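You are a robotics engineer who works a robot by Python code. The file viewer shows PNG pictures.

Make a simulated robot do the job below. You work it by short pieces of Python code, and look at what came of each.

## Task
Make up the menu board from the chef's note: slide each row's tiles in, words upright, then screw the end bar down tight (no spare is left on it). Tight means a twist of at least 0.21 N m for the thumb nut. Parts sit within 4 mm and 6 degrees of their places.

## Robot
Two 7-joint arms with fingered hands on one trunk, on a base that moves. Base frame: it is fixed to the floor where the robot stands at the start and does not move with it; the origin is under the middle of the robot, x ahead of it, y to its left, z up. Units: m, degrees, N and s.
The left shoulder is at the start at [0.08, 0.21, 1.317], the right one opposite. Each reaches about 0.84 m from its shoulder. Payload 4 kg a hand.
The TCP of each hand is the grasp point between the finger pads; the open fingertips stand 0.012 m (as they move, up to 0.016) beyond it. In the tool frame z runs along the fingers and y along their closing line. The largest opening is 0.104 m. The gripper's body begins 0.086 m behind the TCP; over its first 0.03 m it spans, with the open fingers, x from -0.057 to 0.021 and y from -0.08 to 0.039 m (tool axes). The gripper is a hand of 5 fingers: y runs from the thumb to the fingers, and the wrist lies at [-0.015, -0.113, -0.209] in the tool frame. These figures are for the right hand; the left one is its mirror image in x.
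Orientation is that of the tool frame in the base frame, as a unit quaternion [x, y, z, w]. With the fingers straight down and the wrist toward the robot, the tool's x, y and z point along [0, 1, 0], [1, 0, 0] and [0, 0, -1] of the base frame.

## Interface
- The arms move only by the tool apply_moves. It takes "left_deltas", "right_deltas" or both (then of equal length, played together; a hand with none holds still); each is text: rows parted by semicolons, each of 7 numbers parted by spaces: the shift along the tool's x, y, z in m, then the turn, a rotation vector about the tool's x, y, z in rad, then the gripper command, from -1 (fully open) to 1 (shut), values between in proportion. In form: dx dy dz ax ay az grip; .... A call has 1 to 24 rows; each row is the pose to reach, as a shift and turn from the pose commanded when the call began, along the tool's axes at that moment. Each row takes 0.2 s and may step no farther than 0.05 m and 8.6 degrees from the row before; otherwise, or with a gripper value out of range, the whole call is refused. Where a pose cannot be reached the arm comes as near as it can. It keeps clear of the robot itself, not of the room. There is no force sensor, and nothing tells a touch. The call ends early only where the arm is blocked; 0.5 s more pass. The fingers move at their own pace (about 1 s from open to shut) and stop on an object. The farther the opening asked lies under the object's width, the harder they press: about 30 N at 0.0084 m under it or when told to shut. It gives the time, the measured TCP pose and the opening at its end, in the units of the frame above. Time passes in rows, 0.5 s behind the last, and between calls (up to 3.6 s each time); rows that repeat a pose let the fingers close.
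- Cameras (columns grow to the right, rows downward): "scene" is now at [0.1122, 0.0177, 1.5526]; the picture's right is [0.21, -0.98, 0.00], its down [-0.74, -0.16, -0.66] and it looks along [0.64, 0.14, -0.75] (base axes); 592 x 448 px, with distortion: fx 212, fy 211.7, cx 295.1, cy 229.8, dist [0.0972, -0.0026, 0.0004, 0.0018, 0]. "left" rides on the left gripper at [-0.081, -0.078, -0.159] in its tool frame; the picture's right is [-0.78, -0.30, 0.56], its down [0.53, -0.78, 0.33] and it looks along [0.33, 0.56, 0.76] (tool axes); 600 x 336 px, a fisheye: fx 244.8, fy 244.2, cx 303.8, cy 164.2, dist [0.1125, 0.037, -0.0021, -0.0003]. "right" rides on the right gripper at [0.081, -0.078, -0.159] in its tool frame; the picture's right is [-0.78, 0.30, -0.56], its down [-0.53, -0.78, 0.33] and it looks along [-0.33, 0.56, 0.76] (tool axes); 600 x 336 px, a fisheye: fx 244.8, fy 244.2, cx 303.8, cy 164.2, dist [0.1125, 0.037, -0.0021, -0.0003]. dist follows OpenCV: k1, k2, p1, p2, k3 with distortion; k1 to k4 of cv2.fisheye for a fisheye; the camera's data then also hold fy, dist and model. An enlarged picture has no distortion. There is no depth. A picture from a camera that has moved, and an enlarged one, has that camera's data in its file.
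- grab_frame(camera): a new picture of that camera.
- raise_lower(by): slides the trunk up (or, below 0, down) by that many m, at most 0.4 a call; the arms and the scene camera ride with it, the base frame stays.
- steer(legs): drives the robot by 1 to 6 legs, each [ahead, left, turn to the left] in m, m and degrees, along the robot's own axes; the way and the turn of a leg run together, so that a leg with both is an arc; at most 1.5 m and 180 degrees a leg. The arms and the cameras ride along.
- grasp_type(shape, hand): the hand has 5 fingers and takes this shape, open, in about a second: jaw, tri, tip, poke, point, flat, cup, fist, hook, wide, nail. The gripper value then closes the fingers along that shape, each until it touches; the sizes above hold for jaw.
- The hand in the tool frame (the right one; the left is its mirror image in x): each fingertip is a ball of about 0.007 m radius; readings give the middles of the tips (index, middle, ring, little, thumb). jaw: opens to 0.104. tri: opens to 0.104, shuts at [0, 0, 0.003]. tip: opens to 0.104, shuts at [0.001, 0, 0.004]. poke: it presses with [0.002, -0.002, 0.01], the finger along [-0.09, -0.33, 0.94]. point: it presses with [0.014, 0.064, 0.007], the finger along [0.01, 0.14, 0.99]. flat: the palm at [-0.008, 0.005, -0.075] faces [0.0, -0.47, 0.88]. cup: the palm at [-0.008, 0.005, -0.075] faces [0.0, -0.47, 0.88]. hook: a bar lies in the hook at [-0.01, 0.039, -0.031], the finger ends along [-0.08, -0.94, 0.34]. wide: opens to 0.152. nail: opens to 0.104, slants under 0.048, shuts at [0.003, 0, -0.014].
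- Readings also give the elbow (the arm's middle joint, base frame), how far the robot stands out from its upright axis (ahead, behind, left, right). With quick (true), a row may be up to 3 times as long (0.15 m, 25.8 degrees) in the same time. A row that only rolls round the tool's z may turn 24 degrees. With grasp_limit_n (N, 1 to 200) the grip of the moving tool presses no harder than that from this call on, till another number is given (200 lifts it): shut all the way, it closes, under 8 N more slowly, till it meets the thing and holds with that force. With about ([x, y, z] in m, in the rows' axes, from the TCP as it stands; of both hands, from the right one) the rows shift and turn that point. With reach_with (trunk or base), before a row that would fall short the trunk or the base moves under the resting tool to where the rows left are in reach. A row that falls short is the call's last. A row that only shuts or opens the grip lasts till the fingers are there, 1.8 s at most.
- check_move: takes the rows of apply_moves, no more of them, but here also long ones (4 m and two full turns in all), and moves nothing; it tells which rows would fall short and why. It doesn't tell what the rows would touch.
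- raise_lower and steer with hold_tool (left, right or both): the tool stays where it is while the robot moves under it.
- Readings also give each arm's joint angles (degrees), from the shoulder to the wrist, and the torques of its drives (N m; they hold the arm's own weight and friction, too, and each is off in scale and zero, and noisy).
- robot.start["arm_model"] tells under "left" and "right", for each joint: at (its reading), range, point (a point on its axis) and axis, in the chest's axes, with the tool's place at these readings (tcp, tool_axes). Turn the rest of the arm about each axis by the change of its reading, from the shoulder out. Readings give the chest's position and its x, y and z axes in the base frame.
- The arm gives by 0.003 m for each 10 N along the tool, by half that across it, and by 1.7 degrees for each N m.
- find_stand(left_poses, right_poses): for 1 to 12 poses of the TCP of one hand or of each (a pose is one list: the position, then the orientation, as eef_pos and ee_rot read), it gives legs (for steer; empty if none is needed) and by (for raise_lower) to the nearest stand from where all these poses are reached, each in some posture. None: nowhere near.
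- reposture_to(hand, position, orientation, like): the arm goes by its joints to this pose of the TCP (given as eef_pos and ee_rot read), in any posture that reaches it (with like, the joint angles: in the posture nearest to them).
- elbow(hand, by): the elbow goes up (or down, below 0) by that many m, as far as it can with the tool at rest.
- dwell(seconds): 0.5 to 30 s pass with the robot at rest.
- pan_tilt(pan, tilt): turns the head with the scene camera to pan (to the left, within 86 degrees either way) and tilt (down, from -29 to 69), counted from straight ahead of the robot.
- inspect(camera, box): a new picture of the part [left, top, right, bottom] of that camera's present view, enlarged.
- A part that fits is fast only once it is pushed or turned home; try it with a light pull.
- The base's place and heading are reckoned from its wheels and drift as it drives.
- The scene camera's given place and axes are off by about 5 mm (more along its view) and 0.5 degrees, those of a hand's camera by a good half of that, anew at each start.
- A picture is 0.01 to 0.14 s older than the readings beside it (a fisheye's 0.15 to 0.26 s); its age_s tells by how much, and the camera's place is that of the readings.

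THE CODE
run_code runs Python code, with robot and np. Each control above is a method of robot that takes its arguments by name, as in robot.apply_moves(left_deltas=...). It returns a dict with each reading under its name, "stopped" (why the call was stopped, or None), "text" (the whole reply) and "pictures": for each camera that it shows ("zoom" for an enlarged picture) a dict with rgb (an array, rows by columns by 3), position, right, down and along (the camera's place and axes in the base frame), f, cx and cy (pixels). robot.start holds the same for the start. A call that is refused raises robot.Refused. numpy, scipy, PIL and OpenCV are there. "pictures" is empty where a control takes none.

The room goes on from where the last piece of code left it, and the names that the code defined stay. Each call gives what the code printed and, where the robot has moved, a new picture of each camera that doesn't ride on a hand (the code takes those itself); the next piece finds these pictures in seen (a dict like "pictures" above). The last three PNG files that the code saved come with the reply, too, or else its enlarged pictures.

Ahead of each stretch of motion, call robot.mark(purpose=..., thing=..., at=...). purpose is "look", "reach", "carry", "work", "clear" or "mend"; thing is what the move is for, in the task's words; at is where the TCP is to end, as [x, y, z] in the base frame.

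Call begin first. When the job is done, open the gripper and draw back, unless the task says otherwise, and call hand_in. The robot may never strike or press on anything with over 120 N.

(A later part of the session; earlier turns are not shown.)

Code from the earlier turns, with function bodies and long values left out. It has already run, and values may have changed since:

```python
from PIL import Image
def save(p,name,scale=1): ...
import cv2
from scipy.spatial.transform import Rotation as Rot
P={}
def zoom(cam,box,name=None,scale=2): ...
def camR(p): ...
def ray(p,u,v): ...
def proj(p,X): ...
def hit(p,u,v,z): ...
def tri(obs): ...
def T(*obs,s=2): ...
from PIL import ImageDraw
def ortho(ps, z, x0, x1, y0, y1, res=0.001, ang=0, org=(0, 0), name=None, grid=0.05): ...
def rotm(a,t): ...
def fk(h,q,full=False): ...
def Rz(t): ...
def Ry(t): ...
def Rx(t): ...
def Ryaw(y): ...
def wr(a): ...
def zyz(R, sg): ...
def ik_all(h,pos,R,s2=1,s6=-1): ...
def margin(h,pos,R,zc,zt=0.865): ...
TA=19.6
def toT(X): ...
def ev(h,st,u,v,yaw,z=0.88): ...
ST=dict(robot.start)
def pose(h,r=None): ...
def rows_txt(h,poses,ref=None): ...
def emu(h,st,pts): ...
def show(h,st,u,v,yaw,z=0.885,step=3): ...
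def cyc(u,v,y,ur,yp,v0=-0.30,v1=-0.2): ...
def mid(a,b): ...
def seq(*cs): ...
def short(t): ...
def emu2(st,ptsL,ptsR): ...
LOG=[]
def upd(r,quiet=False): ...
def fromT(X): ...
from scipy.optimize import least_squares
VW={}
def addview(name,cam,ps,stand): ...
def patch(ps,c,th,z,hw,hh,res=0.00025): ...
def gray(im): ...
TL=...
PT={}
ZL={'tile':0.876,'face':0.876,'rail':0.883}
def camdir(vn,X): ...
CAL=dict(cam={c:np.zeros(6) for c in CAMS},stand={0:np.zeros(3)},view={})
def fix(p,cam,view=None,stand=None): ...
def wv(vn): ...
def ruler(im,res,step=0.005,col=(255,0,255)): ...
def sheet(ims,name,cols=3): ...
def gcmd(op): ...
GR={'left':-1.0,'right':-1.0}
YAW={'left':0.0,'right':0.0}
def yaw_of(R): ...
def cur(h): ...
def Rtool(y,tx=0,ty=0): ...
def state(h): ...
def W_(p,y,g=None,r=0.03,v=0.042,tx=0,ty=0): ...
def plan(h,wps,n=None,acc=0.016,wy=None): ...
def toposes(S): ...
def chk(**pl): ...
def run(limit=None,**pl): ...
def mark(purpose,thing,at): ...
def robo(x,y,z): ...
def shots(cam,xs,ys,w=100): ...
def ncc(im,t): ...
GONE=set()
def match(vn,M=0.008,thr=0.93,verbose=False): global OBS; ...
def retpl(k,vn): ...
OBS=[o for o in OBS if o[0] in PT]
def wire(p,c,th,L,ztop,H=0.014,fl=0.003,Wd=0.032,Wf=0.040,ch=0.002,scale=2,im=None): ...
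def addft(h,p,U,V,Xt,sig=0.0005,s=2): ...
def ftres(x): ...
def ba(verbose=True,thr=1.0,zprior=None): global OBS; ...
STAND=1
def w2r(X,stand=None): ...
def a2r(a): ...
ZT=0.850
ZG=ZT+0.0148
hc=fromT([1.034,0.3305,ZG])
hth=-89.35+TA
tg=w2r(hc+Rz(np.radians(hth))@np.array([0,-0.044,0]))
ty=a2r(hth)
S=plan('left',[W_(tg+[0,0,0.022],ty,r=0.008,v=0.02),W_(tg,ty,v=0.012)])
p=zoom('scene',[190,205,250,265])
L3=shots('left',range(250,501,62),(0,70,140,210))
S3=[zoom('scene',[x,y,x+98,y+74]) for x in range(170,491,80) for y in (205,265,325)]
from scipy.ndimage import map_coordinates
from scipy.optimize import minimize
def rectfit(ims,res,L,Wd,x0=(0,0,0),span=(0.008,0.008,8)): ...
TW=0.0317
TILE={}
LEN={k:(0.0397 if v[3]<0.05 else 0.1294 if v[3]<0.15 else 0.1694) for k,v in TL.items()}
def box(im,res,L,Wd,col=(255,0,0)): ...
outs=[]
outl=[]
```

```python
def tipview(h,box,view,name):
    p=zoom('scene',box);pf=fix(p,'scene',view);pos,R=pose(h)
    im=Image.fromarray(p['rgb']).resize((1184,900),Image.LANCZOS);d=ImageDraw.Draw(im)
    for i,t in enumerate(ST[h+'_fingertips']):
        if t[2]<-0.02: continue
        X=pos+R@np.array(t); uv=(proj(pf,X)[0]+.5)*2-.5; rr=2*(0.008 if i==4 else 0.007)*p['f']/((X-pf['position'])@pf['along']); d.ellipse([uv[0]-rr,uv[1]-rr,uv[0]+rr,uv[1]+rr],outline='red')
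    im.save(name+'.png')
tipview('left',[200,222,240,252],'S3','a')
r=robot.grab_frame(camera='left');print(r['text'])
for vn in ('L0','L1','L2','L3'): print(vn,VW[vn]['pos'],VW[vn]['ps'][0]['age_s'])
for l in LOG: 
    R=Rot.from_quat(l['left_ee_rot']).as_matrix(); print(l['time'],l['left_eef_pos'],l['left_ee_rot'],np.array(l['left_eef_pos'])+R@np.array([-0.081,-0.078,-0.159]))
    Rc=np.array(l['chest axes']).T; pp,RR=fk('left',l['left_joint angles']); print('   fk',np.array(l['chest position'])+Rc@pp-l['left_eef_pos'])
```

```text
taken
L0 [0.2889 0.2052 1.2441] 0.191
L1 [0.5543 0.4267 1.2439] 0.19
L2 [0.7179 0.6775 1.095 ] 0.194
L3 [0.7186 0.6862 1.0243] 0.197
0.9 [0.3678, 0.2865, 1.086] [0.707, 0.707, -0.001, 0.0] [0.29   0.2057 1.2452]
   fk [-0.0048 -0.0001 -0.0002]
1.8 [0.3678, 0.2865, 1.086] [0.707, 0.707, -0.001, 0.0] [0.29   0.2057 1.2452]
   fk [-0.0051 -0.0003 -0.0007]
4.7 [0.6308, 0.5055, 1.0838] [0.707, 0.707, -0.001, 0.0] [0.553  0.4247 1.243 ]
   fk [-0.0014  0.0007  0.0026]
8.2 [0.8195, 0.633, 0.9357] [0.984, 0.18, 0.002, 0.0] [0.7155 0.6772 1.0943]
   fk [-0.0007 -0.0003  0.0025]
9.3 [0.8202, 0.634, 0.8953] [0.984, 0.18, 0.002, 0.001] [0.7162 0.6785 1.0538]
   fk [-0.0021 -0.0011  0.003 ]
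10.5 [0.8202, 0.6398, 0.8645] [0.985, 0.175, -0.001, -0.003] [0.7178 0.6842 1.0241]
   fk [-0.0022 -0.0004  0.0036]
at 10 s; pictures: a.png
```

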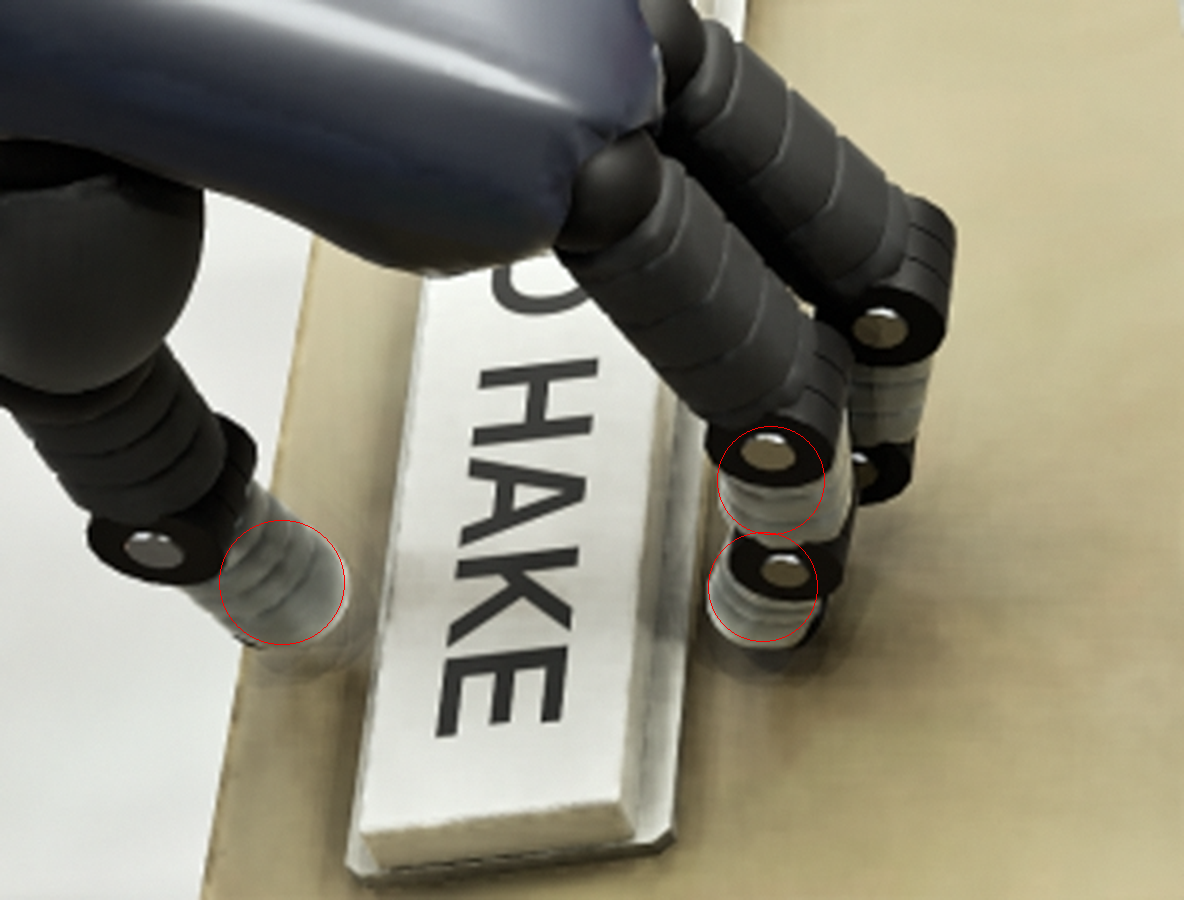

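```python
rd={'L0':robot.start,'R0':robot.start,'L1':LOG[2],'R1':LOG[2],'L2':LOG[3],'R2':LOG[3],'L3':LOG[5]}
MX=np.diag([-1,1,1.])
def mountstats():
    Rs=[];ts=[]
    for vn,r in rd.items():
        h=VW[vn]['cam']; pos,R=pose(h,r); Rm=R.T@VW[vn]['R']; t=R.T@(VW[vn]['pos']-pos)
        if h=='left': Rm=MX@Rm@MX; t=MX@t
        Rs.append(Rm);ts.append(t)
    Rm=Rot.from_matrix(Rs).mean(); return Rm.as_matrix(),np.array(ts),np.degrees((Rm.inv()*Rot.from_matrix(Rs)).as_rotvec())
Rm,ts,dev=mountstats();print(Rm.T,ts,ts.mean(0),dev,sep='\n')
MOUNT={'right':(np.array([0.081,-0.078,-0.159]),Rm),'left':(np.array([-0.081,-0.078,-0.159]),MX@Rm@MX)}
FT=[]
def addft(h,p,U,V,Xt,sig=0.0005,s=2):
    t,Rm=MOUNT[h]; Rc=Rot.from_matrix(camR(p).T).as_matrix()
    o,d=ray(p,U/s-.5,V/s-.5); FT.append((h,Rm.T@(np.array(Xt)-t),Rc.T@d,sig))
addft('left',P['ft1'],476,643,[0.0088,0.0302,0.004],0.0005);addft('left',P['ft1'],770,465,[-0.0085,0.0301,0.0043],0.0005)
addft('right',P['ft2'],558,288,[0.0005,0.0298,0.0042],0.0005)
def fuse(vn,r):
    # reported camera place and reported TCP place are two noisy readings of one pose: average them
    v=VW[vn]; h=v['cam']; pos,R=pose(h,r); p0=np.array(v['ps'][0]['position'],float)
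    if 'raw' not in v: v['raw']=p0
    new=(v['raw']+pos+v['R']@MOUNT[h][1].T@MOUNT[h][0])/2; v['pos']=new
    for p in v['ps']: p['position']=new.copy()
for vn,r in rd.items(): fuse(vn,r)
SIGV=np.array([.0008]*3+[np.radians(.08)]*3)
ba()
def tcp_of(vn):
    p=wv(vn)[0]; h=VW[vn]['cam']; e=CAL['cam'][h]; t,Rm=MOUNT[h]
    Rc=camR(p).T; R=Rc@(Rm@Rot.from_rotvec(e[3:]).as_matrix()).T; return p['position']-R@(t+Rm@e[:3]),R
for vn in rd:
    X,R=tcp_of(vn); print(vn,w2r(X,VW[vn]['stand']),(w2r(X,VW[vn]['stand'])-pose(VW[vn]['cam'],rd[vn])[0])*1e3,X[2]-ZL['tile'])
```

```text
[[-0.7758  0.2967 -0.5568]
 [-0.5354 -0.7766  0.3321]
 [-0.3339  0.5558  0.7613]]
[[ 0.0808 -0.0792 -0.1583]
 [ 0.0791 -0.0793 -0.159 ]
 [ 0.079  -0.0767 -0.1599]
 [ 0.0796 -0.0782 -0.1612]
 [ 0.0786 -0.0775 -0.1597]
 [ 0.0796 -0.0776 -0.1617]
 [ 0.0795 -0.0796 -0.1592]]
[ 0.0795 -0.0783 -0.1599]
[[ 0.1577 -0.0219  0.0846]
 [-0.0515  0.0618 -0.0744]
 [ 0.0503 -0.0016 -0.0926]
 [-0.1305 -0.0518  0.0147]
 [ 0.0416 -0.1332  0.0864]
 [-0.0925  0.0941 -0.1242]
 [ 0.0249  0.0526  0.1055]]
rms mm 0.058 274 ft [-0.1  0.6 -0.1 -0.1 -0.4  0.  -0.1  0.1 -0. ]
scene [-5.9 -3.9  3.9] [-0.03  0.02 -0.05] sd [0.8 0.5 1.1] [0.03 0.06 0.06]
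left [-2.7  1.7  4.4] [-0.12 -0.23 -0.05] sd [0.4 0.4 1. ] [0.06 0.05 0.07]
right [ 2.4 -2.5  1.2] [-0.04 -0.04  0.31] sd [0.5 0.4 1. ] [0.06 0.05 0.07]
stand {0: array([-0., -0., -0.]), 1: array([3.6, 3. , 0.5])}
{'tile': 0.8622, 'face': 0.8642, 'rail': 0.8712} [0.001 0.001 0.001]
L2 [-0.3  0.7  0.6] [ 0.02 -0.04  0.06]
R2 [-0.4  0.4  0.7] [-0.05 -0.02  0.04]
L3 [ 0.5 -1.4 -0.8] [ 0.05  0.08 -0.04]
S3 [ 0.1  0.2 -0.1] [ 0.   -0.01  0.  ]
L0 [0.3663 0.2864 1.0851] [-1.4146  0.4121 -0.5238] 0.22284300434818038
R0 [ 0.548  -0.1385  1.166 ] [-0.096  -1.2871  1.1055] 0.3037722328817414
L1 [0.6323 0.5067 1.084 ] [1.4611 1.1607 0.1558] 0.22172256336114682
R1 [0.8131 0.0809 1.1654] [-0.319  -0.5395  1.1337] 0.3032004561463335
L2 [0.8213 0.6334 0.9355] [ 1.8321  0.3708 -0.2179] 0.07324885497386224
R2 [ 0.5307 -0.152   1.022 ] [-0.2632 -1.0672  0.483 ] 0.15974975880526054
L3 [0.8193 0.6396 0.8653] [-0.9123 -0.1562  0.8107] 0.003077441625217059
at 10 s; pictures: none, as the robot has not moved
```

```python
REF={'left':tcp_of('L3'),'right':None}
def r2w(pos,R): 
    s=CAL['stand'][STAND]; return Rz(s[2])@pos+np.r_[s[:2],0],Rz(s[2])@R
REF['right']=r2w(*pose('right'))
def st_of(h,pr):
    p,R=pr; y=YAW[h]+wr(yaw_of(R)-YAW[h]); E=Ryaw(y).T@R; e=Rot.from_matrix(E).as_euler('XYZ',degrees=True)
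    y2=y-e[2]; E=Ryaw(y2).T@R; e=Rot.from_matrix(E).as_euler('XYZ',degrees=True)
    return np.r_[p,y2,e[0],e[1],GR[h]]
def state(h): return st_of(h,REF[h])
def chk(**pl):
    kw={}
    for h,S in pl.items():
        idx=np.unique(np.linspace(0,len(S)-1,min(24,len(S))).round().astype(int)); kw[h+'_deltas']=rows_txt(h,toposes(S[idx]),REF[h])
    r=robot.check_move(**kw); return ' | '.join(l[:330] for l in r['text'].split('\n') if 'fingertips' not in l)
class Halt(Exception): pass
def run(limit=None,cuts=None,**pl):
    n=len(next(iter(pl.values()))); parts=int(np.ceil(n/24)); cuts=cuts or np.linspace(0,n,parts+1).round().astype(int)
    for a,b in zip(cuts[:-1],cuts[1:]):
        kw={h+'_deltas':rows_txt(h,toposes(S[a:b]),REF[h]) for h,S in pl.items()}
        if limit: kw['grasp_limit_n']=limit
        r=upd(robot.apply_moves(**kw))
        for h,S in pl.items(): GR[h]=float(S[b-1][6]); YAW[h]=S[b-1][3]; REF[h]=toposes(S[b-1:b])[0][:2]
        if r.get('stopped') or any('short' in k for k in r):
            print(r['text'])
            for h in pl: REF[h]=r2w(*pose(h))
            raise Halt('move ended early')
    for h,S in pl.items():
        s=st_of(h,r2w(*pose(h))); print(h,'t=%.1f'%ST['time'],'rows',n,'read-cmd mm',((s[:3]-S[-1][:3])*1e3).round(1),'deg',(s[3:6]-S[-1][3:6]).round(2),'open',ST[h+'_opening'],'q',np.round(ST[h+'_joint angles']).astype(int),'chest z',ST['chest position'][2])
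    return r
def hold(h,g,n=1,s=None):
    s=(state(h) if s is None else s).copy(); s[6]=g; return np.tile(s,(n,1))
pre=zoom('left',[262,140,382,290]); P['hk_pre']=pre
run(limit=20,left=hold('left',1.0)); print(ST['left_fingertips'])
p=zoom('left',[262,140,382,290]);save(p,'a.png',2);P['hk_closed']=p
```

```text
left t=11.8 rows 1 read-cmd mm [-0.6  1.9  0.6] deg [-0.06  0.09  0.12] open 0.0269 q [  38   61  -13   18   47  -89 -108] chest z 1.2795
[[-0.01, 0.0187, 0.0043], [0.01, 0.0192, 0.0045], [0.0251, -0.007, -0.0571], [0.0355, -0.0087, -0.0638], [0.0009, -0.0237, 0.0023]]
at 12 s; pictures: scene, a.png
```

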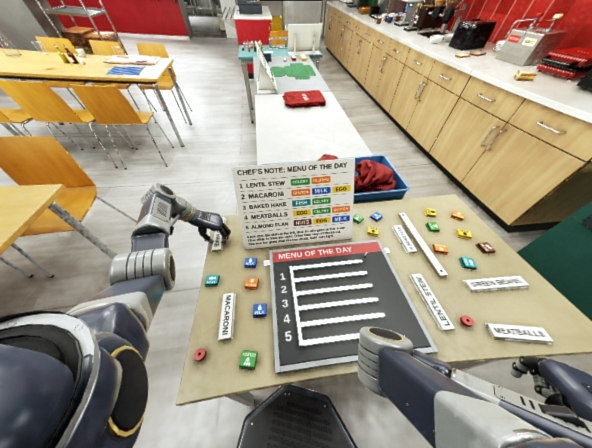

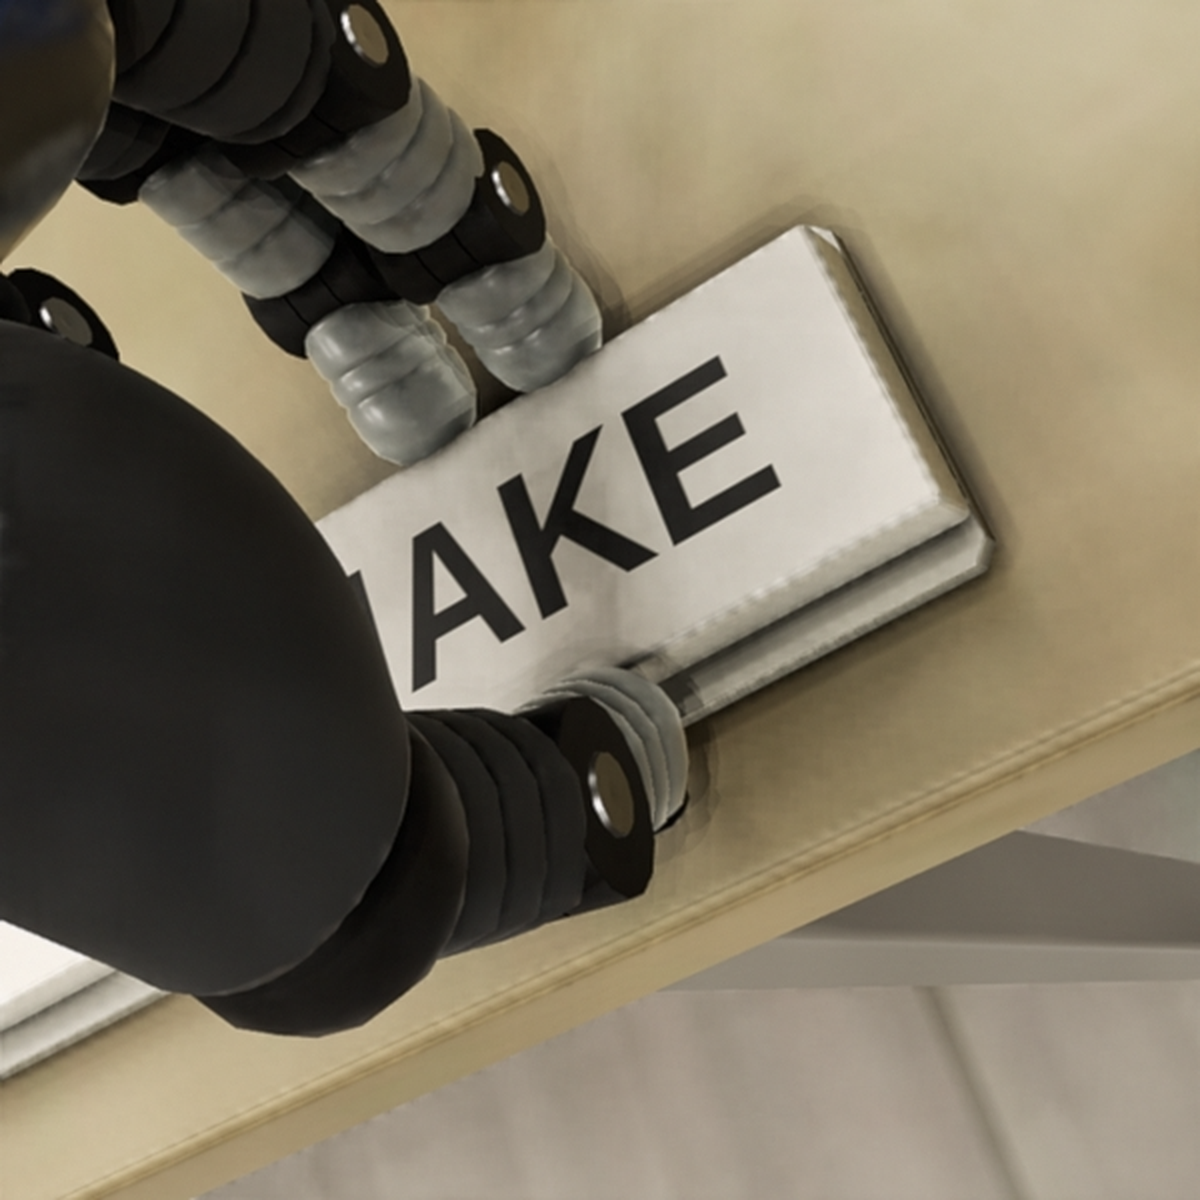

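```python
RES=0.0002
def patch3(p,X0,R,hw,hh,res=RES):
    xs=(np.arange(int(round(2*hh/res)))[::-1]-(round(2*hh/res)-1)/2)*res; ys=(np.arange(int(round(2*hw/res)))[::-1]-(round(2*hw/res)-1)/2)*res
    X,Y=np.meshgrid(xs,ys,indexing='ij'); W=X0+X[...,None]*R[:,0]+Y[...,None]*R[:,1]
    uv=proj(p,W.reshape(-1,3)).reshape(X.shape+(2,)).astype(np.float32)
    return cv2.remap(p['rgb'],uv[...,0],uv[...,1],cv2.INTER_CUBIC)
TILE['Lentil']['c']=TILE['Lentil']['c']+(Rz(np.radians(TILE['Lentil']['th']))@np.array([0,0.0123,0]))[:2]
def refit_tiles(keys):
    for k in keys:
        t=TILE[k]; ims=[patch(wv(v),t['c'],t['th'],ZL['tile'],t['L']/2+0.014,0.03,0.0002) for v in t['vs']]
        x=rectfit(ims,0.0002,t['L'],TW,span=(0.003,0.003,.5)); t['c']=t['c']+(Rz(np.radians(t['th']))@np.r_[x[:2]*1e-3,0])[:2]; t['th']+=x[2]
refit_tiles(TILE)
TP={}
def mktpl(name,k,vn):
    t=TILE[k]; hw=round(t['L']/2/RES)*RES; hh=0.0158; best=None; X0=np.r_[t['c'],ZL['tile']]; R=Rz(np.radians(t['th']))
    im=patch(wv(vn),t['c'],t['th'],ZL['tile'],hw-1e-9,hh-1e-9,RES); TP[name]=im; return im
KIND={k:k.rstrip('ABC') if LEN[k]<.05 and k!='Nuts' else k for k in TL}
ims=[mktpl('Milk','MilkB','L1'),mktpl('Glu','GluC','L1'),mktpl('Fish','FishB','L2'),mktpl('Cel','CelC','L1'),mktpl('Egg','EggA','R1'),mktpl('Nuts','Nuts','S2')]
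iml=[mktpl('Mac','Mac','S2'),mktpl('Hake','Hake','L1'),mktpl('Meat','Meat','S2'),mktpl('Lentil','Lentil','S2'),mktpl('Flan','Flan','R1')]
print([i.shape for i in ims+iml]);sheet(ims,'a',6);sheet(iml,'b',1)
def fitpose(kind,pics,X0,R0,sig=(.01,.01,.0003,.1,.1,10),M0=0.005,thr=0.9,its=3,verbose=True):
    """pose of a tile's top face: R columns = up, left, normal. sig: prior in m and degrees (tile axes)"""
    T_=TP[kind]; H,Wd=T_.shape[:2]; gt=gray(T_); n=44; wins=[]
    gx=cv2.Sobel(gt,cv2.CV_32F,1,0);gy=cv2.Sobel(gt,cv2.CV_32F,0,1)
    for i in np.linspace(6,H-6-n,6).round().astype(int):
        for j in np.linspace(6,Wd-6-n,int((Wd-n)/22)+1).round().astype(int):
            a,b=gx[i:i+n,j:j+n].ravel(),gy[i:i+n,j:j+n].ravel(); ev=np.linalg.eigvalsh(np.array([[a@a,a@b],[a@b,b@b]])/n/n)
            if ev[0]>600 and ev[0]>0.12*ev[1]: wins.append((i,j))
    X0=np.array(X0,float);X,R=X0.copy(),R0.copy(); sg=np.r_[sig[:3],np.radians(sig[3:])]; x=np.zeros(6)
    for it in range(its):
        m=int((M0 if it==0 else 0.0012)/RES); A=[];O=[];D=[];cnt=[]
        for p in pics:
            im=patch3(p,X,R,(Wd/2+m)*RES,(H/2+m)*RES); c=0
            for i,j in wins:
                s,di,dj=ncc(im[i:i+n+2*m,j:j+n+2*m],T_[i:i+n,j:j+n])
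                if s>thr:
                    a=np.array([(H/2-i-n/2)*RES,(Wd/2-j-n/2)*RES,0]); d=X+R@(a-np.array([di,dj,0])*RES)-p['position']
                    A.append(a);O.append(p['position']);D.append(d/np.linalg.norm(d));c+=1
            cnt.append(c)
        if len(A)<3: print('fit failed',cnt); return None
        A,O,D=map(np.array,(A,O,D))
        def res(x):
            v=X0+R0@x[:3]+A@(R0@Rot.from_rotvec(x[3:]).as_matrix()).T-O; return v-D*(v*D).sum(1)[:,None]
        w=np.ones(len(A))
        for k in range(6):
            x=least_squares(lambda x:np.r_[(res(x)*w[:,None]).ravel()/0.00015,x/sg],x,x_scale=[.001]*3+[.01]*3).x
            e=np.linalg.norm(res(x),axis=1); w=1/np.sqrt(1+(e/max(0.0002,np.median(e)))**4)
        X=X0+R0@x[:3];R=R0@Rot.from_rotvec(x[3:]).as_matrix()
    if verbose: print(kind,'wins',cnt,'med err mm %.2f'%(np.median(e)*1e3),'shift mm',(x[:3]*1e3).round(2),'turn',np.degrees(x[3:]).round(2))
    return X,R
def ontable(k): t=TILE[k]; return np.r_[t['c'],ZL['tile']],Rz(np.radians(t['th']))
def campic(p,h,pr):
    """picture with its camera placed from a tool pose pr"""
    e=CAL['cam'][h]; t,Rm=MOUNT[h]; R=pr[1]@Rm@Rot.from_rotvec(e[3:]).as_matrix(); q=dict(p); q.update(position=pr[0]+pr[1]@(t+Rm@e[:3]),right=R[:,0],down=R[:,1],along=R[:,2]); return q
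f0=fitpose('Hake',[campic(P['hk_pre'],'left',REF['left'])],*ontable('Hake'))
psc=fix(zoom('scene',[190,205,250,265]),'scene','S3',1)
f1=fitpose('Hake',[campic(P['hk_closed'],'left',REF['left']),psc],*ontable('Hake'),sig=(.01,.01,.003,5,5,10))
f2=fitpose('Hake',[campic(P['hk_closed'],'left',REF['left'])],*ontable('Hake'),sig=(.01,.01,.003,5,5,10))
f3=fitpose('Hake',[psc],*ontable('Hake'))
```

```text
[(158, 198, 3), (158, 198, 3), (158, 198, 3), (158, 198, 3), (158, 198, 3), (158, 198, 3), (158, 646, 3), (158, 846, 3), (158, 646, 3), (158, 846, 3), (158, 646, 3)]
Hake wins [58] med err mm 0.03 shift mm [ 0.12 -0.01  0.06] turn [ 0.01  0.   -0.05]
Hake wins [55, 69] med err mm 0.17 shift mm [-0.08 -0.27 -0.07] turn [-0.11 -0.25 -1.01]
Hake wins [55] med err mm 0.05 shift mm [-0.79 -0.59 -0.03] turn [ 0.26  0.46 -0.41]
Hake wins [68] med err mm 0.05 shift mm [-0.11 -0.19 -0.13] turn [-0.08 -0.02 -1.  ]
at 12 s; pictures: a.png, b.png
```

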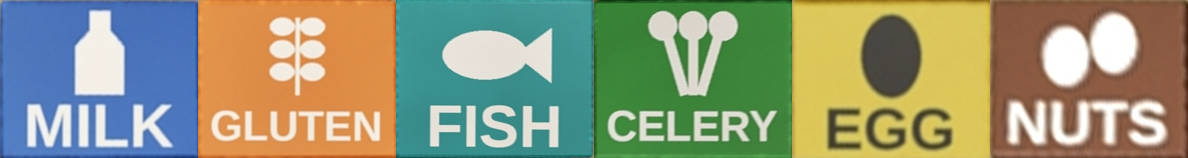

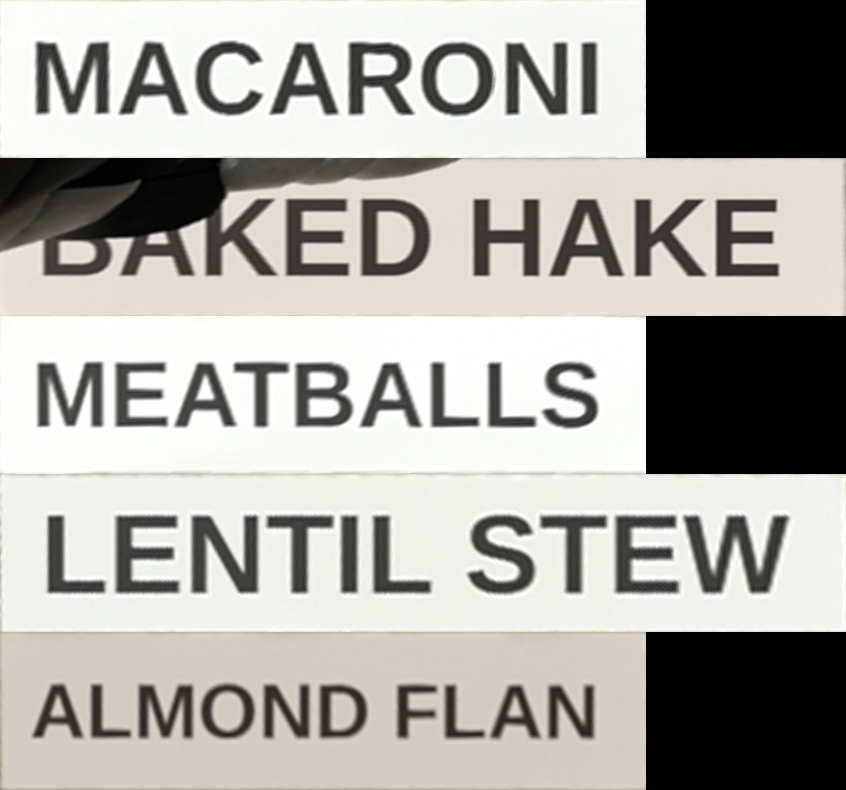

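```python
p=zoom('left',[262,140,382,290]);P['hk_closed2']=p
f2=fitpose('Hake',[campic(p,'left',REF['left'])],*ontable('Hake'),sig=(.01,.01,.003,5,5,10))
GONE.add('Hake')
p0=REF['left'][0]; y0=state('left')[3]
end=fromT([0.80,0.30,0.95])
mark('carry','BAKED HAKE tile',end)
S=plan('left',[W_(p0+[0,0,0.045],y0,r=0.025,v=0.02),W_(end,y0+12)]);print(len(S),chk(left=S))
run(left=S);print(ST['left_fingertips'])
```

```text
Hake wins [55] med err mm 0.05 shift mm [-0.78 -0.59 -0.03] turn [ 0.27  0.45 -0.41]
9 every row is in reach
left t=14.2 rows 9 read-cmd mm [ 2.1 -0.8  1.4] deg [-0.41  0.03 -0.11] open 0.0171 q [  54   22  -16   99   49 -116  -73] chest z 1.2784
[[-0.0084, 0.0127, 0.0034], [0.0089, 0.0148, 0.0031], [0.0247, -0.0056, -0.0642], [0.0369, -0.0061, -0.0704], [0.0011, -0.0183, 0.0026]]
at 14 s; pictures: scene, 271_zoom.png
```

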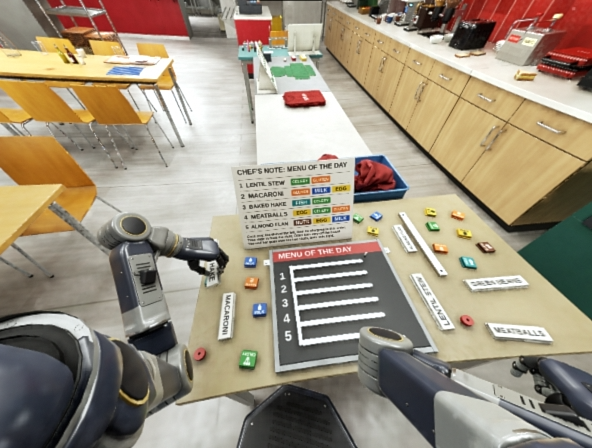

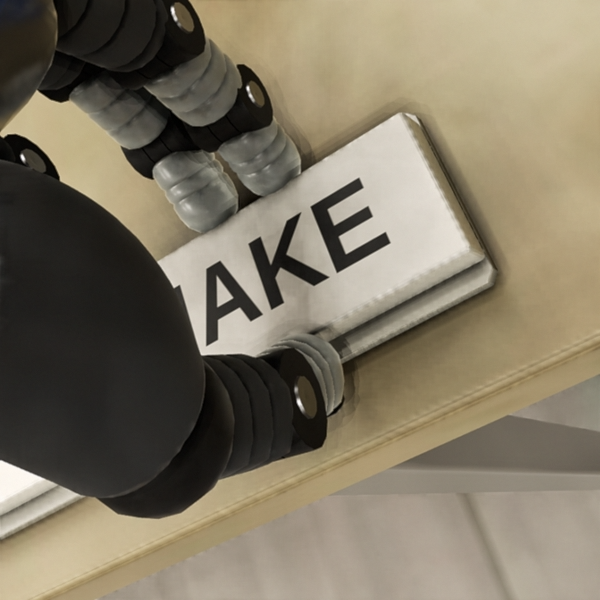

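```python
def intool(f,pr): return pr[1].T@(f[0]-pr[0]),pr[1].T@f[1]
def inworld(g,pr): return pr[0]+pr[1]@g[0],pr[1]@g[1]
G0=intool(f2,tcp_of('L3')); print(G0)
p=zoom('left',[262,140,382,290]);save(p,'a.png',2)
f=fitpose('Hake',[campic(p,'left',REF['left'])],*inworld(G0,REF['left']),sig=(.01,.01,.003,5,5,10))
GH=intool(f,REF['left']);print(GH)
```

```text
(array([ 0.0445, -0.0026,  0.003 ]), array([[-0.0045,  1.    , -0.0077],
       [ 1.    ,  0.0045,  0.0032],
       [ 0.0032, -0.0077, -1.    ]]))
Hake wins [5] med err mm 0.13 shift mm [-3.62  1.07 -5.29] turn [-2.93 14.21  3.19]
(array([ 0.0456, -0.0062,  0.0083]), array([[ 0.0463,  0.9977,  0.0489],
       [ 0.9673, -0.057 ,  0.2472],
       [ 0.2494,  0.0359, -0.9677]]))
at 14 s; pictures: a.png
```

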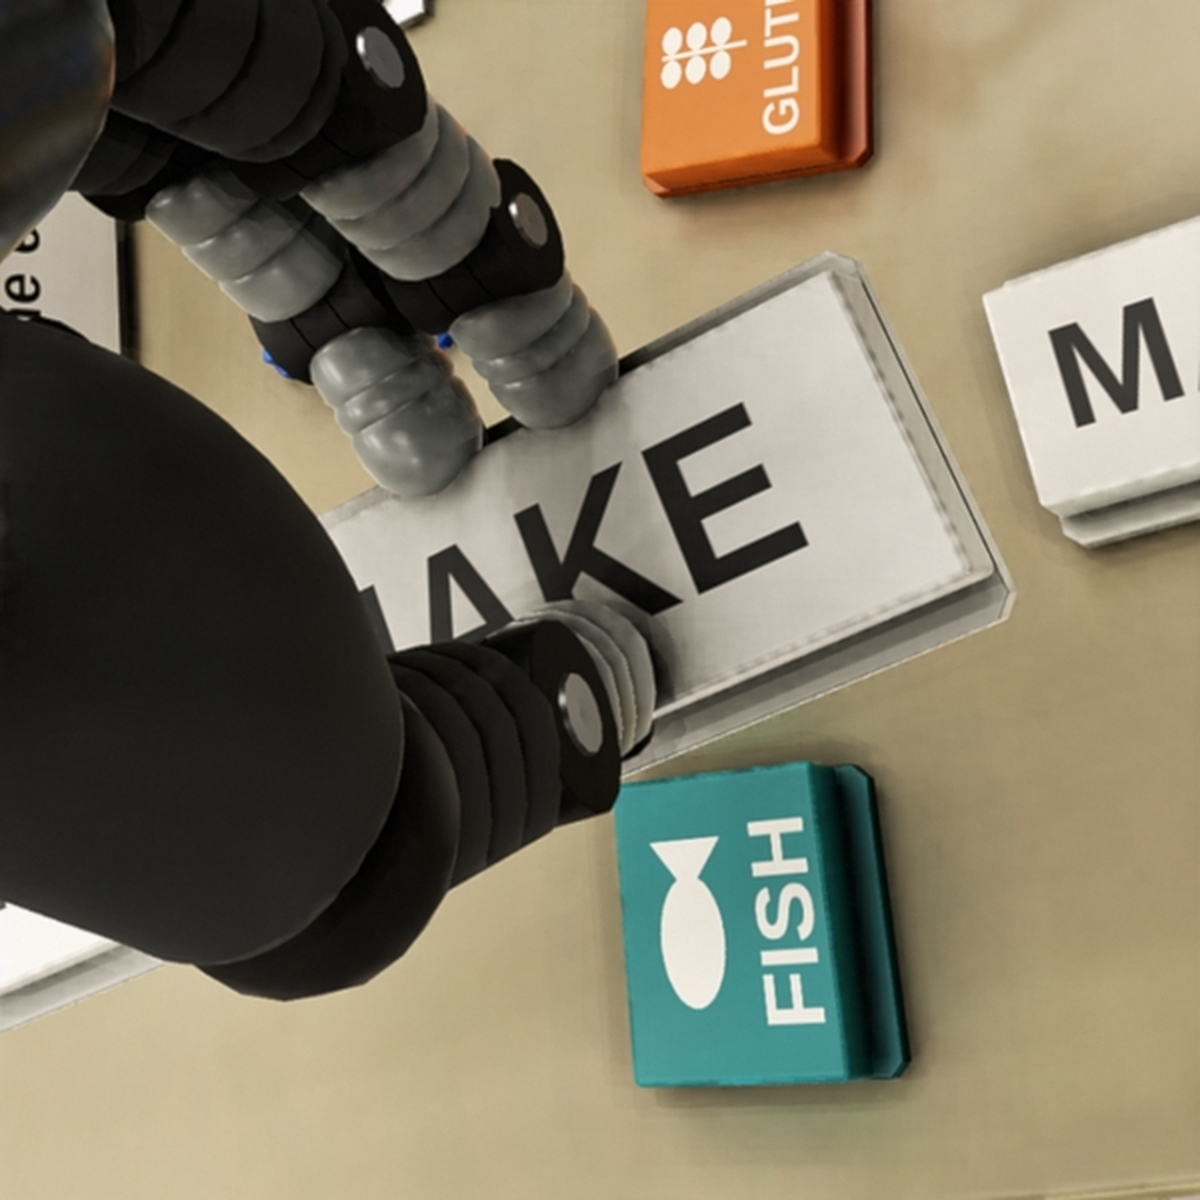

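```python
ps=zoom('scene',[185,245,245,295]);save(ps,'b.png',2)
p2=zoom('left',[280,160,350,270]);save(p2,'a.png',2)
f=fitpose('Hake',[campic(p,'left',REF['left'])],*f,sig=(.01,.01,.01,20,20,10),M0=0.003,thr=0.85)
f=fitpose('Hake',[campic(p,'left',REF['left'])],*f,sig=(.01,.01,.01,20,20,10),M0=0.003)
print(intool(f,REF['left']))
f_=fitpose('Hake',[campic(p,'left',REF['left']),fix(ps,'scene','S3',1)],*f,sig=(.01,.01,.01,20,20,10),M0=0.003)
print(intool(f_,REF['left']))
```

```text
Hake wins [15] med err mm 0.16 shift mm [5.45 2.22 5.65] turn [16.19 15.42  5.54]
Hake wins [13] med err mm 0.07 shift mm [ 0.73 -0.22 -0.47] turn [-2.72 -0.2  -3.91]
(array([0.0484, 0.0007, 0.005 ]), array([[ 0.0965,  0.9827, -0.1578],
       [ 0.8625, -0.0034,  0.5061],
       [ 0.4968, -0.1849, -0.8479]]))
Hake wins [13, 0] med err mm 0.09 shift mm [ 0.06 -0.05 -0.03] turn [-0.19  0.11 -0.28]
(array([0.0483, 0.0007, 0.0051]), array([[ 0.092 ,  0.9837, -0.1543],
       [ 0.8615, -0.001 ,  0.5077],
       [ 0.4993, -0.1796, -0.8476]]))
at 14 s; pictures: b.png, a.png
```

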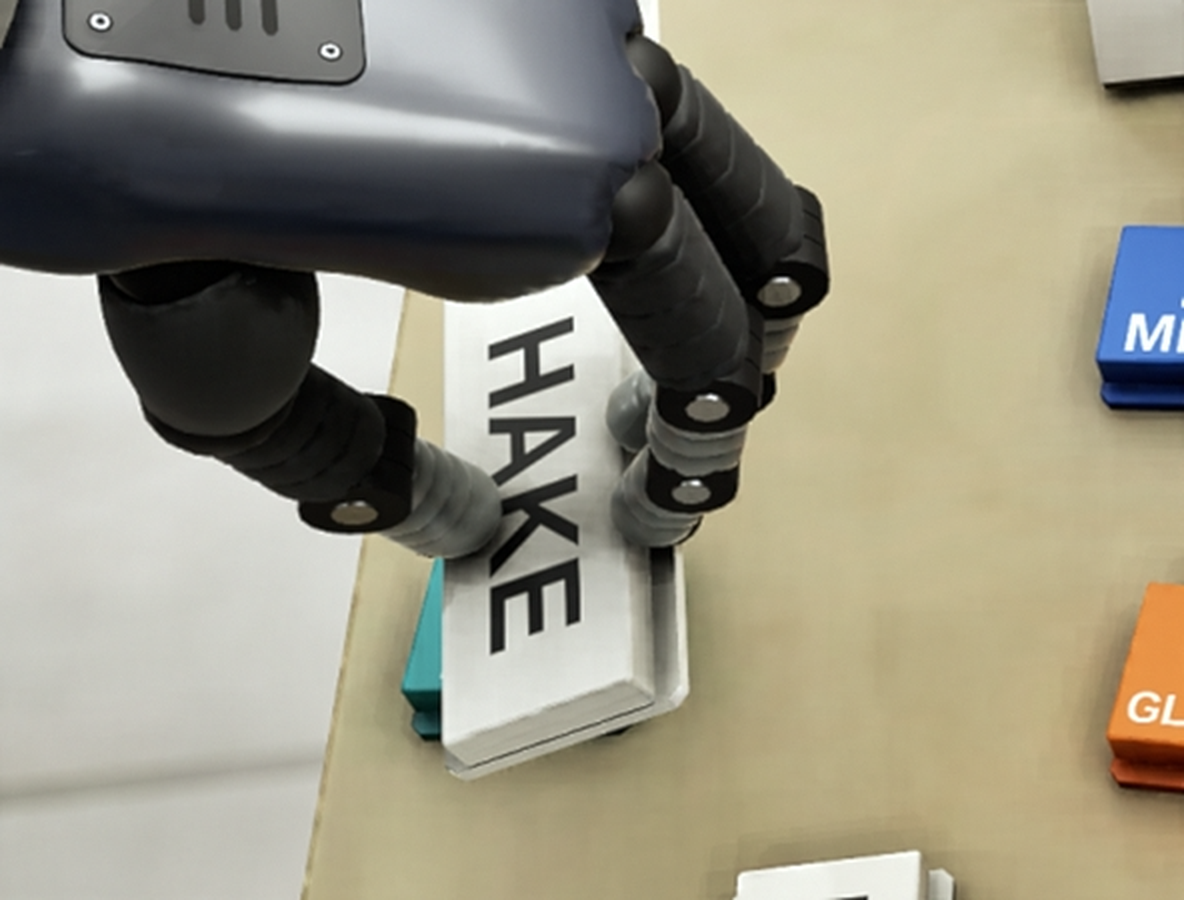

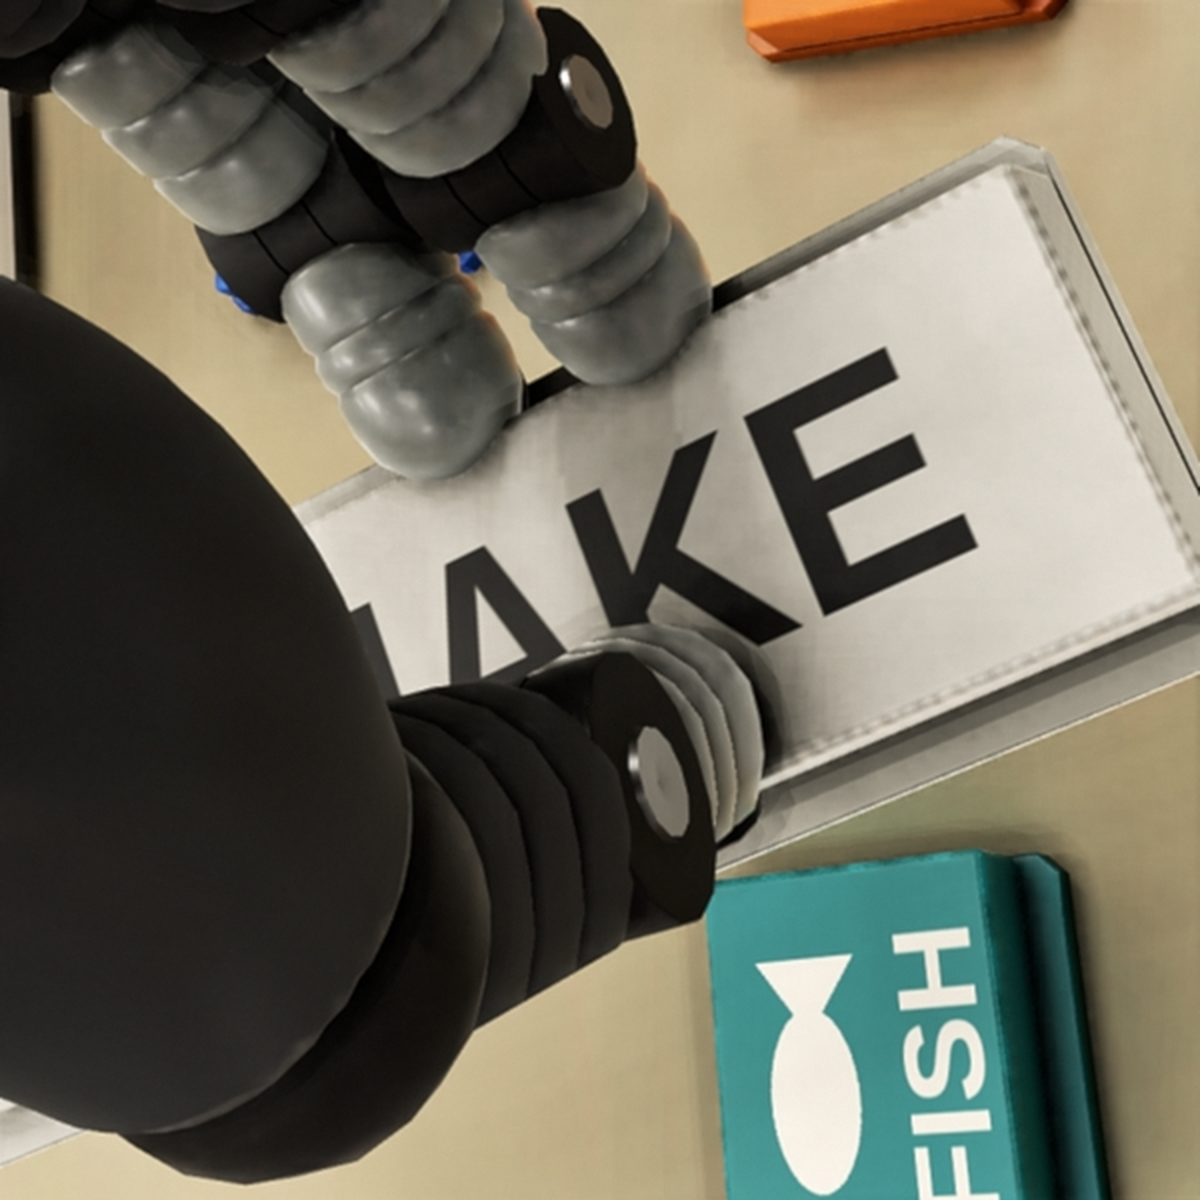

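```python
pc=campic(p,'left',REF['left']); pS=fix(ps,'scene','S3',1)
def tt(a,b):
    X,e=tri([(pc,a[0]/2-.5,a[1]/2-.5),(pS,b[0]/2-.5,b[1]/2-.5)]); return X,e
A_,eA=tt((968,574),(443,745));B_,eB=tt((831,270),(632,679))
toTool=lambda X,h='left':REF[h][1].T@(X-REF[h][0])
print(toTool(A_),eA,toTool(B_),eB,np.linalg.norm(A_-B_))
up=(B_-A_)/np.linalg.norm(B_-A_); lf=REF['left'][1][:,0]; lf=lf-up*(lf@up); lf/=np.linalg.norm(lf); R0=np.stack([up,lf,np.cross(up,lf)],1)
f=fitpose('Hake',[pc,pS],(A_+B_)/2+lf*0.0847,R0,sig=(.01,.01,.01,20,20,10),M0=0.005,thr=0.85)
f=fitpose('Hake',[pc,pS],*f,sig=(.01,.01,.01,20,20,10),M0=0.003)
g=intool(f,REF['left']);print(g)
for t in ST['left_fingertips']: print(g[1].T@(np.array(t)-g[0]))
print(robot.check_move(left_deltas='0 0 0 0 0 0 1')['text'])
```

```text
[-0.0375 -0.0247  0.0091] [0.0003, 0.0003] [-0.0402  0.0062  0.0031] [0.0004, 0.0004] 0.03160139447276411
Hake wins [34, 59] med err mm 0.06 shift mm [ 0.22  0.06 -2.32] turn [-1.7  -0.58  0.03]
Hake wins [33, 57] med err mm 0.06 shift mm [ 0.01 -0.02  0.02] turn [-0.   -0.01  0.  ]
(array([ 0.0456, -0.0015,  0.0069]), array([[-0.0845,  0.996 ,  0.0305],
       [ 0.9757,  0.0889, -0.2003],
       [-0.2022,  0.0128, -0.9793]]))
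[ 0.0192 -0.0526 -0.0011]
[ 0.0198 -0.0351 -0.0007]
[ 0.0122 -0.0221  0.0698]
[ 0.0119 -0.0101  0.0764]
[-0.0117 -0.0459  0.0062]
every row is in reach
left fingertips at the last pose, as now bent (base frame): [[0.649, 0.533, 0.947], [0.665, 0.54, 0.947], [0.668, 0.566, 1.015], [0.678, 0.573, 1.02], [0.641, 0.564, 0.948]]
at 14 s; pictures: scene
```

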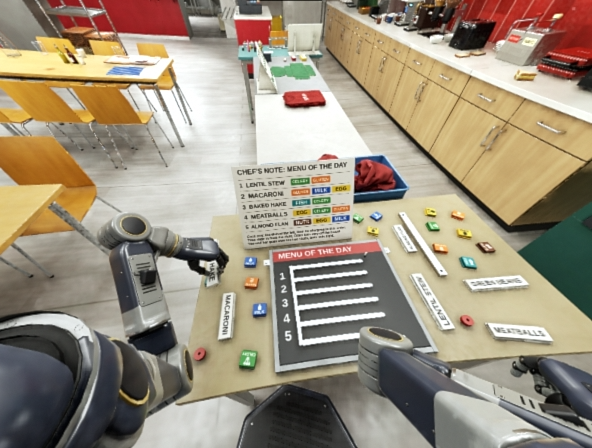

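```python
end=fromT([0.905,0.305,0.8675]); yy=-80+TA
mark('mend','BAKED HAKE tile (rolled in the grip)',end)
S=plan('left',[W_(end+[0,0,0.035],yy,tx=11.5,r=0.015,v=0.035),W_(end,yy,tx=11.5,v=0.012)]);print(len(S),chk(left=S))
run(left=S);print(ST['left_fingertips'])
```

```text
8 every row is in reach
left t=16.2 rows 8 read-cmd mm [-2.  -0.5  0.7] deg [-0.24 -0.37  0.07] open 0.0171 q [ 45  35 -24  68  40 -97 -79] chest z 1.278
[[-0.0084, 0.0127, 0.0034], [0.0089, 0.0148, 0.0031], [0.0247, -0.0056, -0.0642], [0.0369, -0.0061, -0.0704], [0.0011, -0.0183, 0.0026]]
at 16 s; pictures: scene
```

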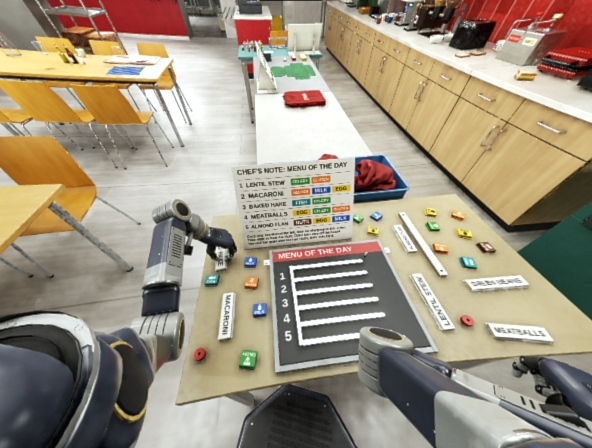

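```python
def scenepic(X,half=26):
    p0=fix(robot.grab_frame(camera='scene')['pictures']['scene'],'scene',None,STAND); u,v=proj(p0,X)[0]
    u=np.clip(u,half*1.3,592-half*1.3);v=np.clip(v,half,448-half)
    return zoom('scene',[u-half*1.3,v-half,u+half*1.3,v+half])
p=zoom('left',[262,140,382,290]);save(p,'a.png',2)
ps=scenepic(REF['left'][0],34);save(ps,'b.png',2);pS=fix(ps,'scene','S3',1)
f=fitpose('Hake',[campic(p,'left',REF['left']),pS],*inworld(g,REF['left']),sig=(.01,.01,.01,20,20,10),M0=0.005,thr=0.85)
print(toT(f[0]),f[1][:,2]);print(intool(f,REF['left']))
```

```text
Hake wins [2, 70] med err mm 0.06 shift mm [-0.83 -1.1  -0.42] turn [ 1.68 -0.78  0.06]
[0.9482 0.3165 0.8606] [-0.0064  0.0161  0.9999]
(array([ 0.0446, -0.0023,  0.0075]), array([[-0.0832,  0.9965,  0.0024],
       [ 0.9729,  0.0818, -0.2161],
       [-0.2156, -0.0157, -0.9764]]))
at 16 s; pictures: a.png, b.png
```

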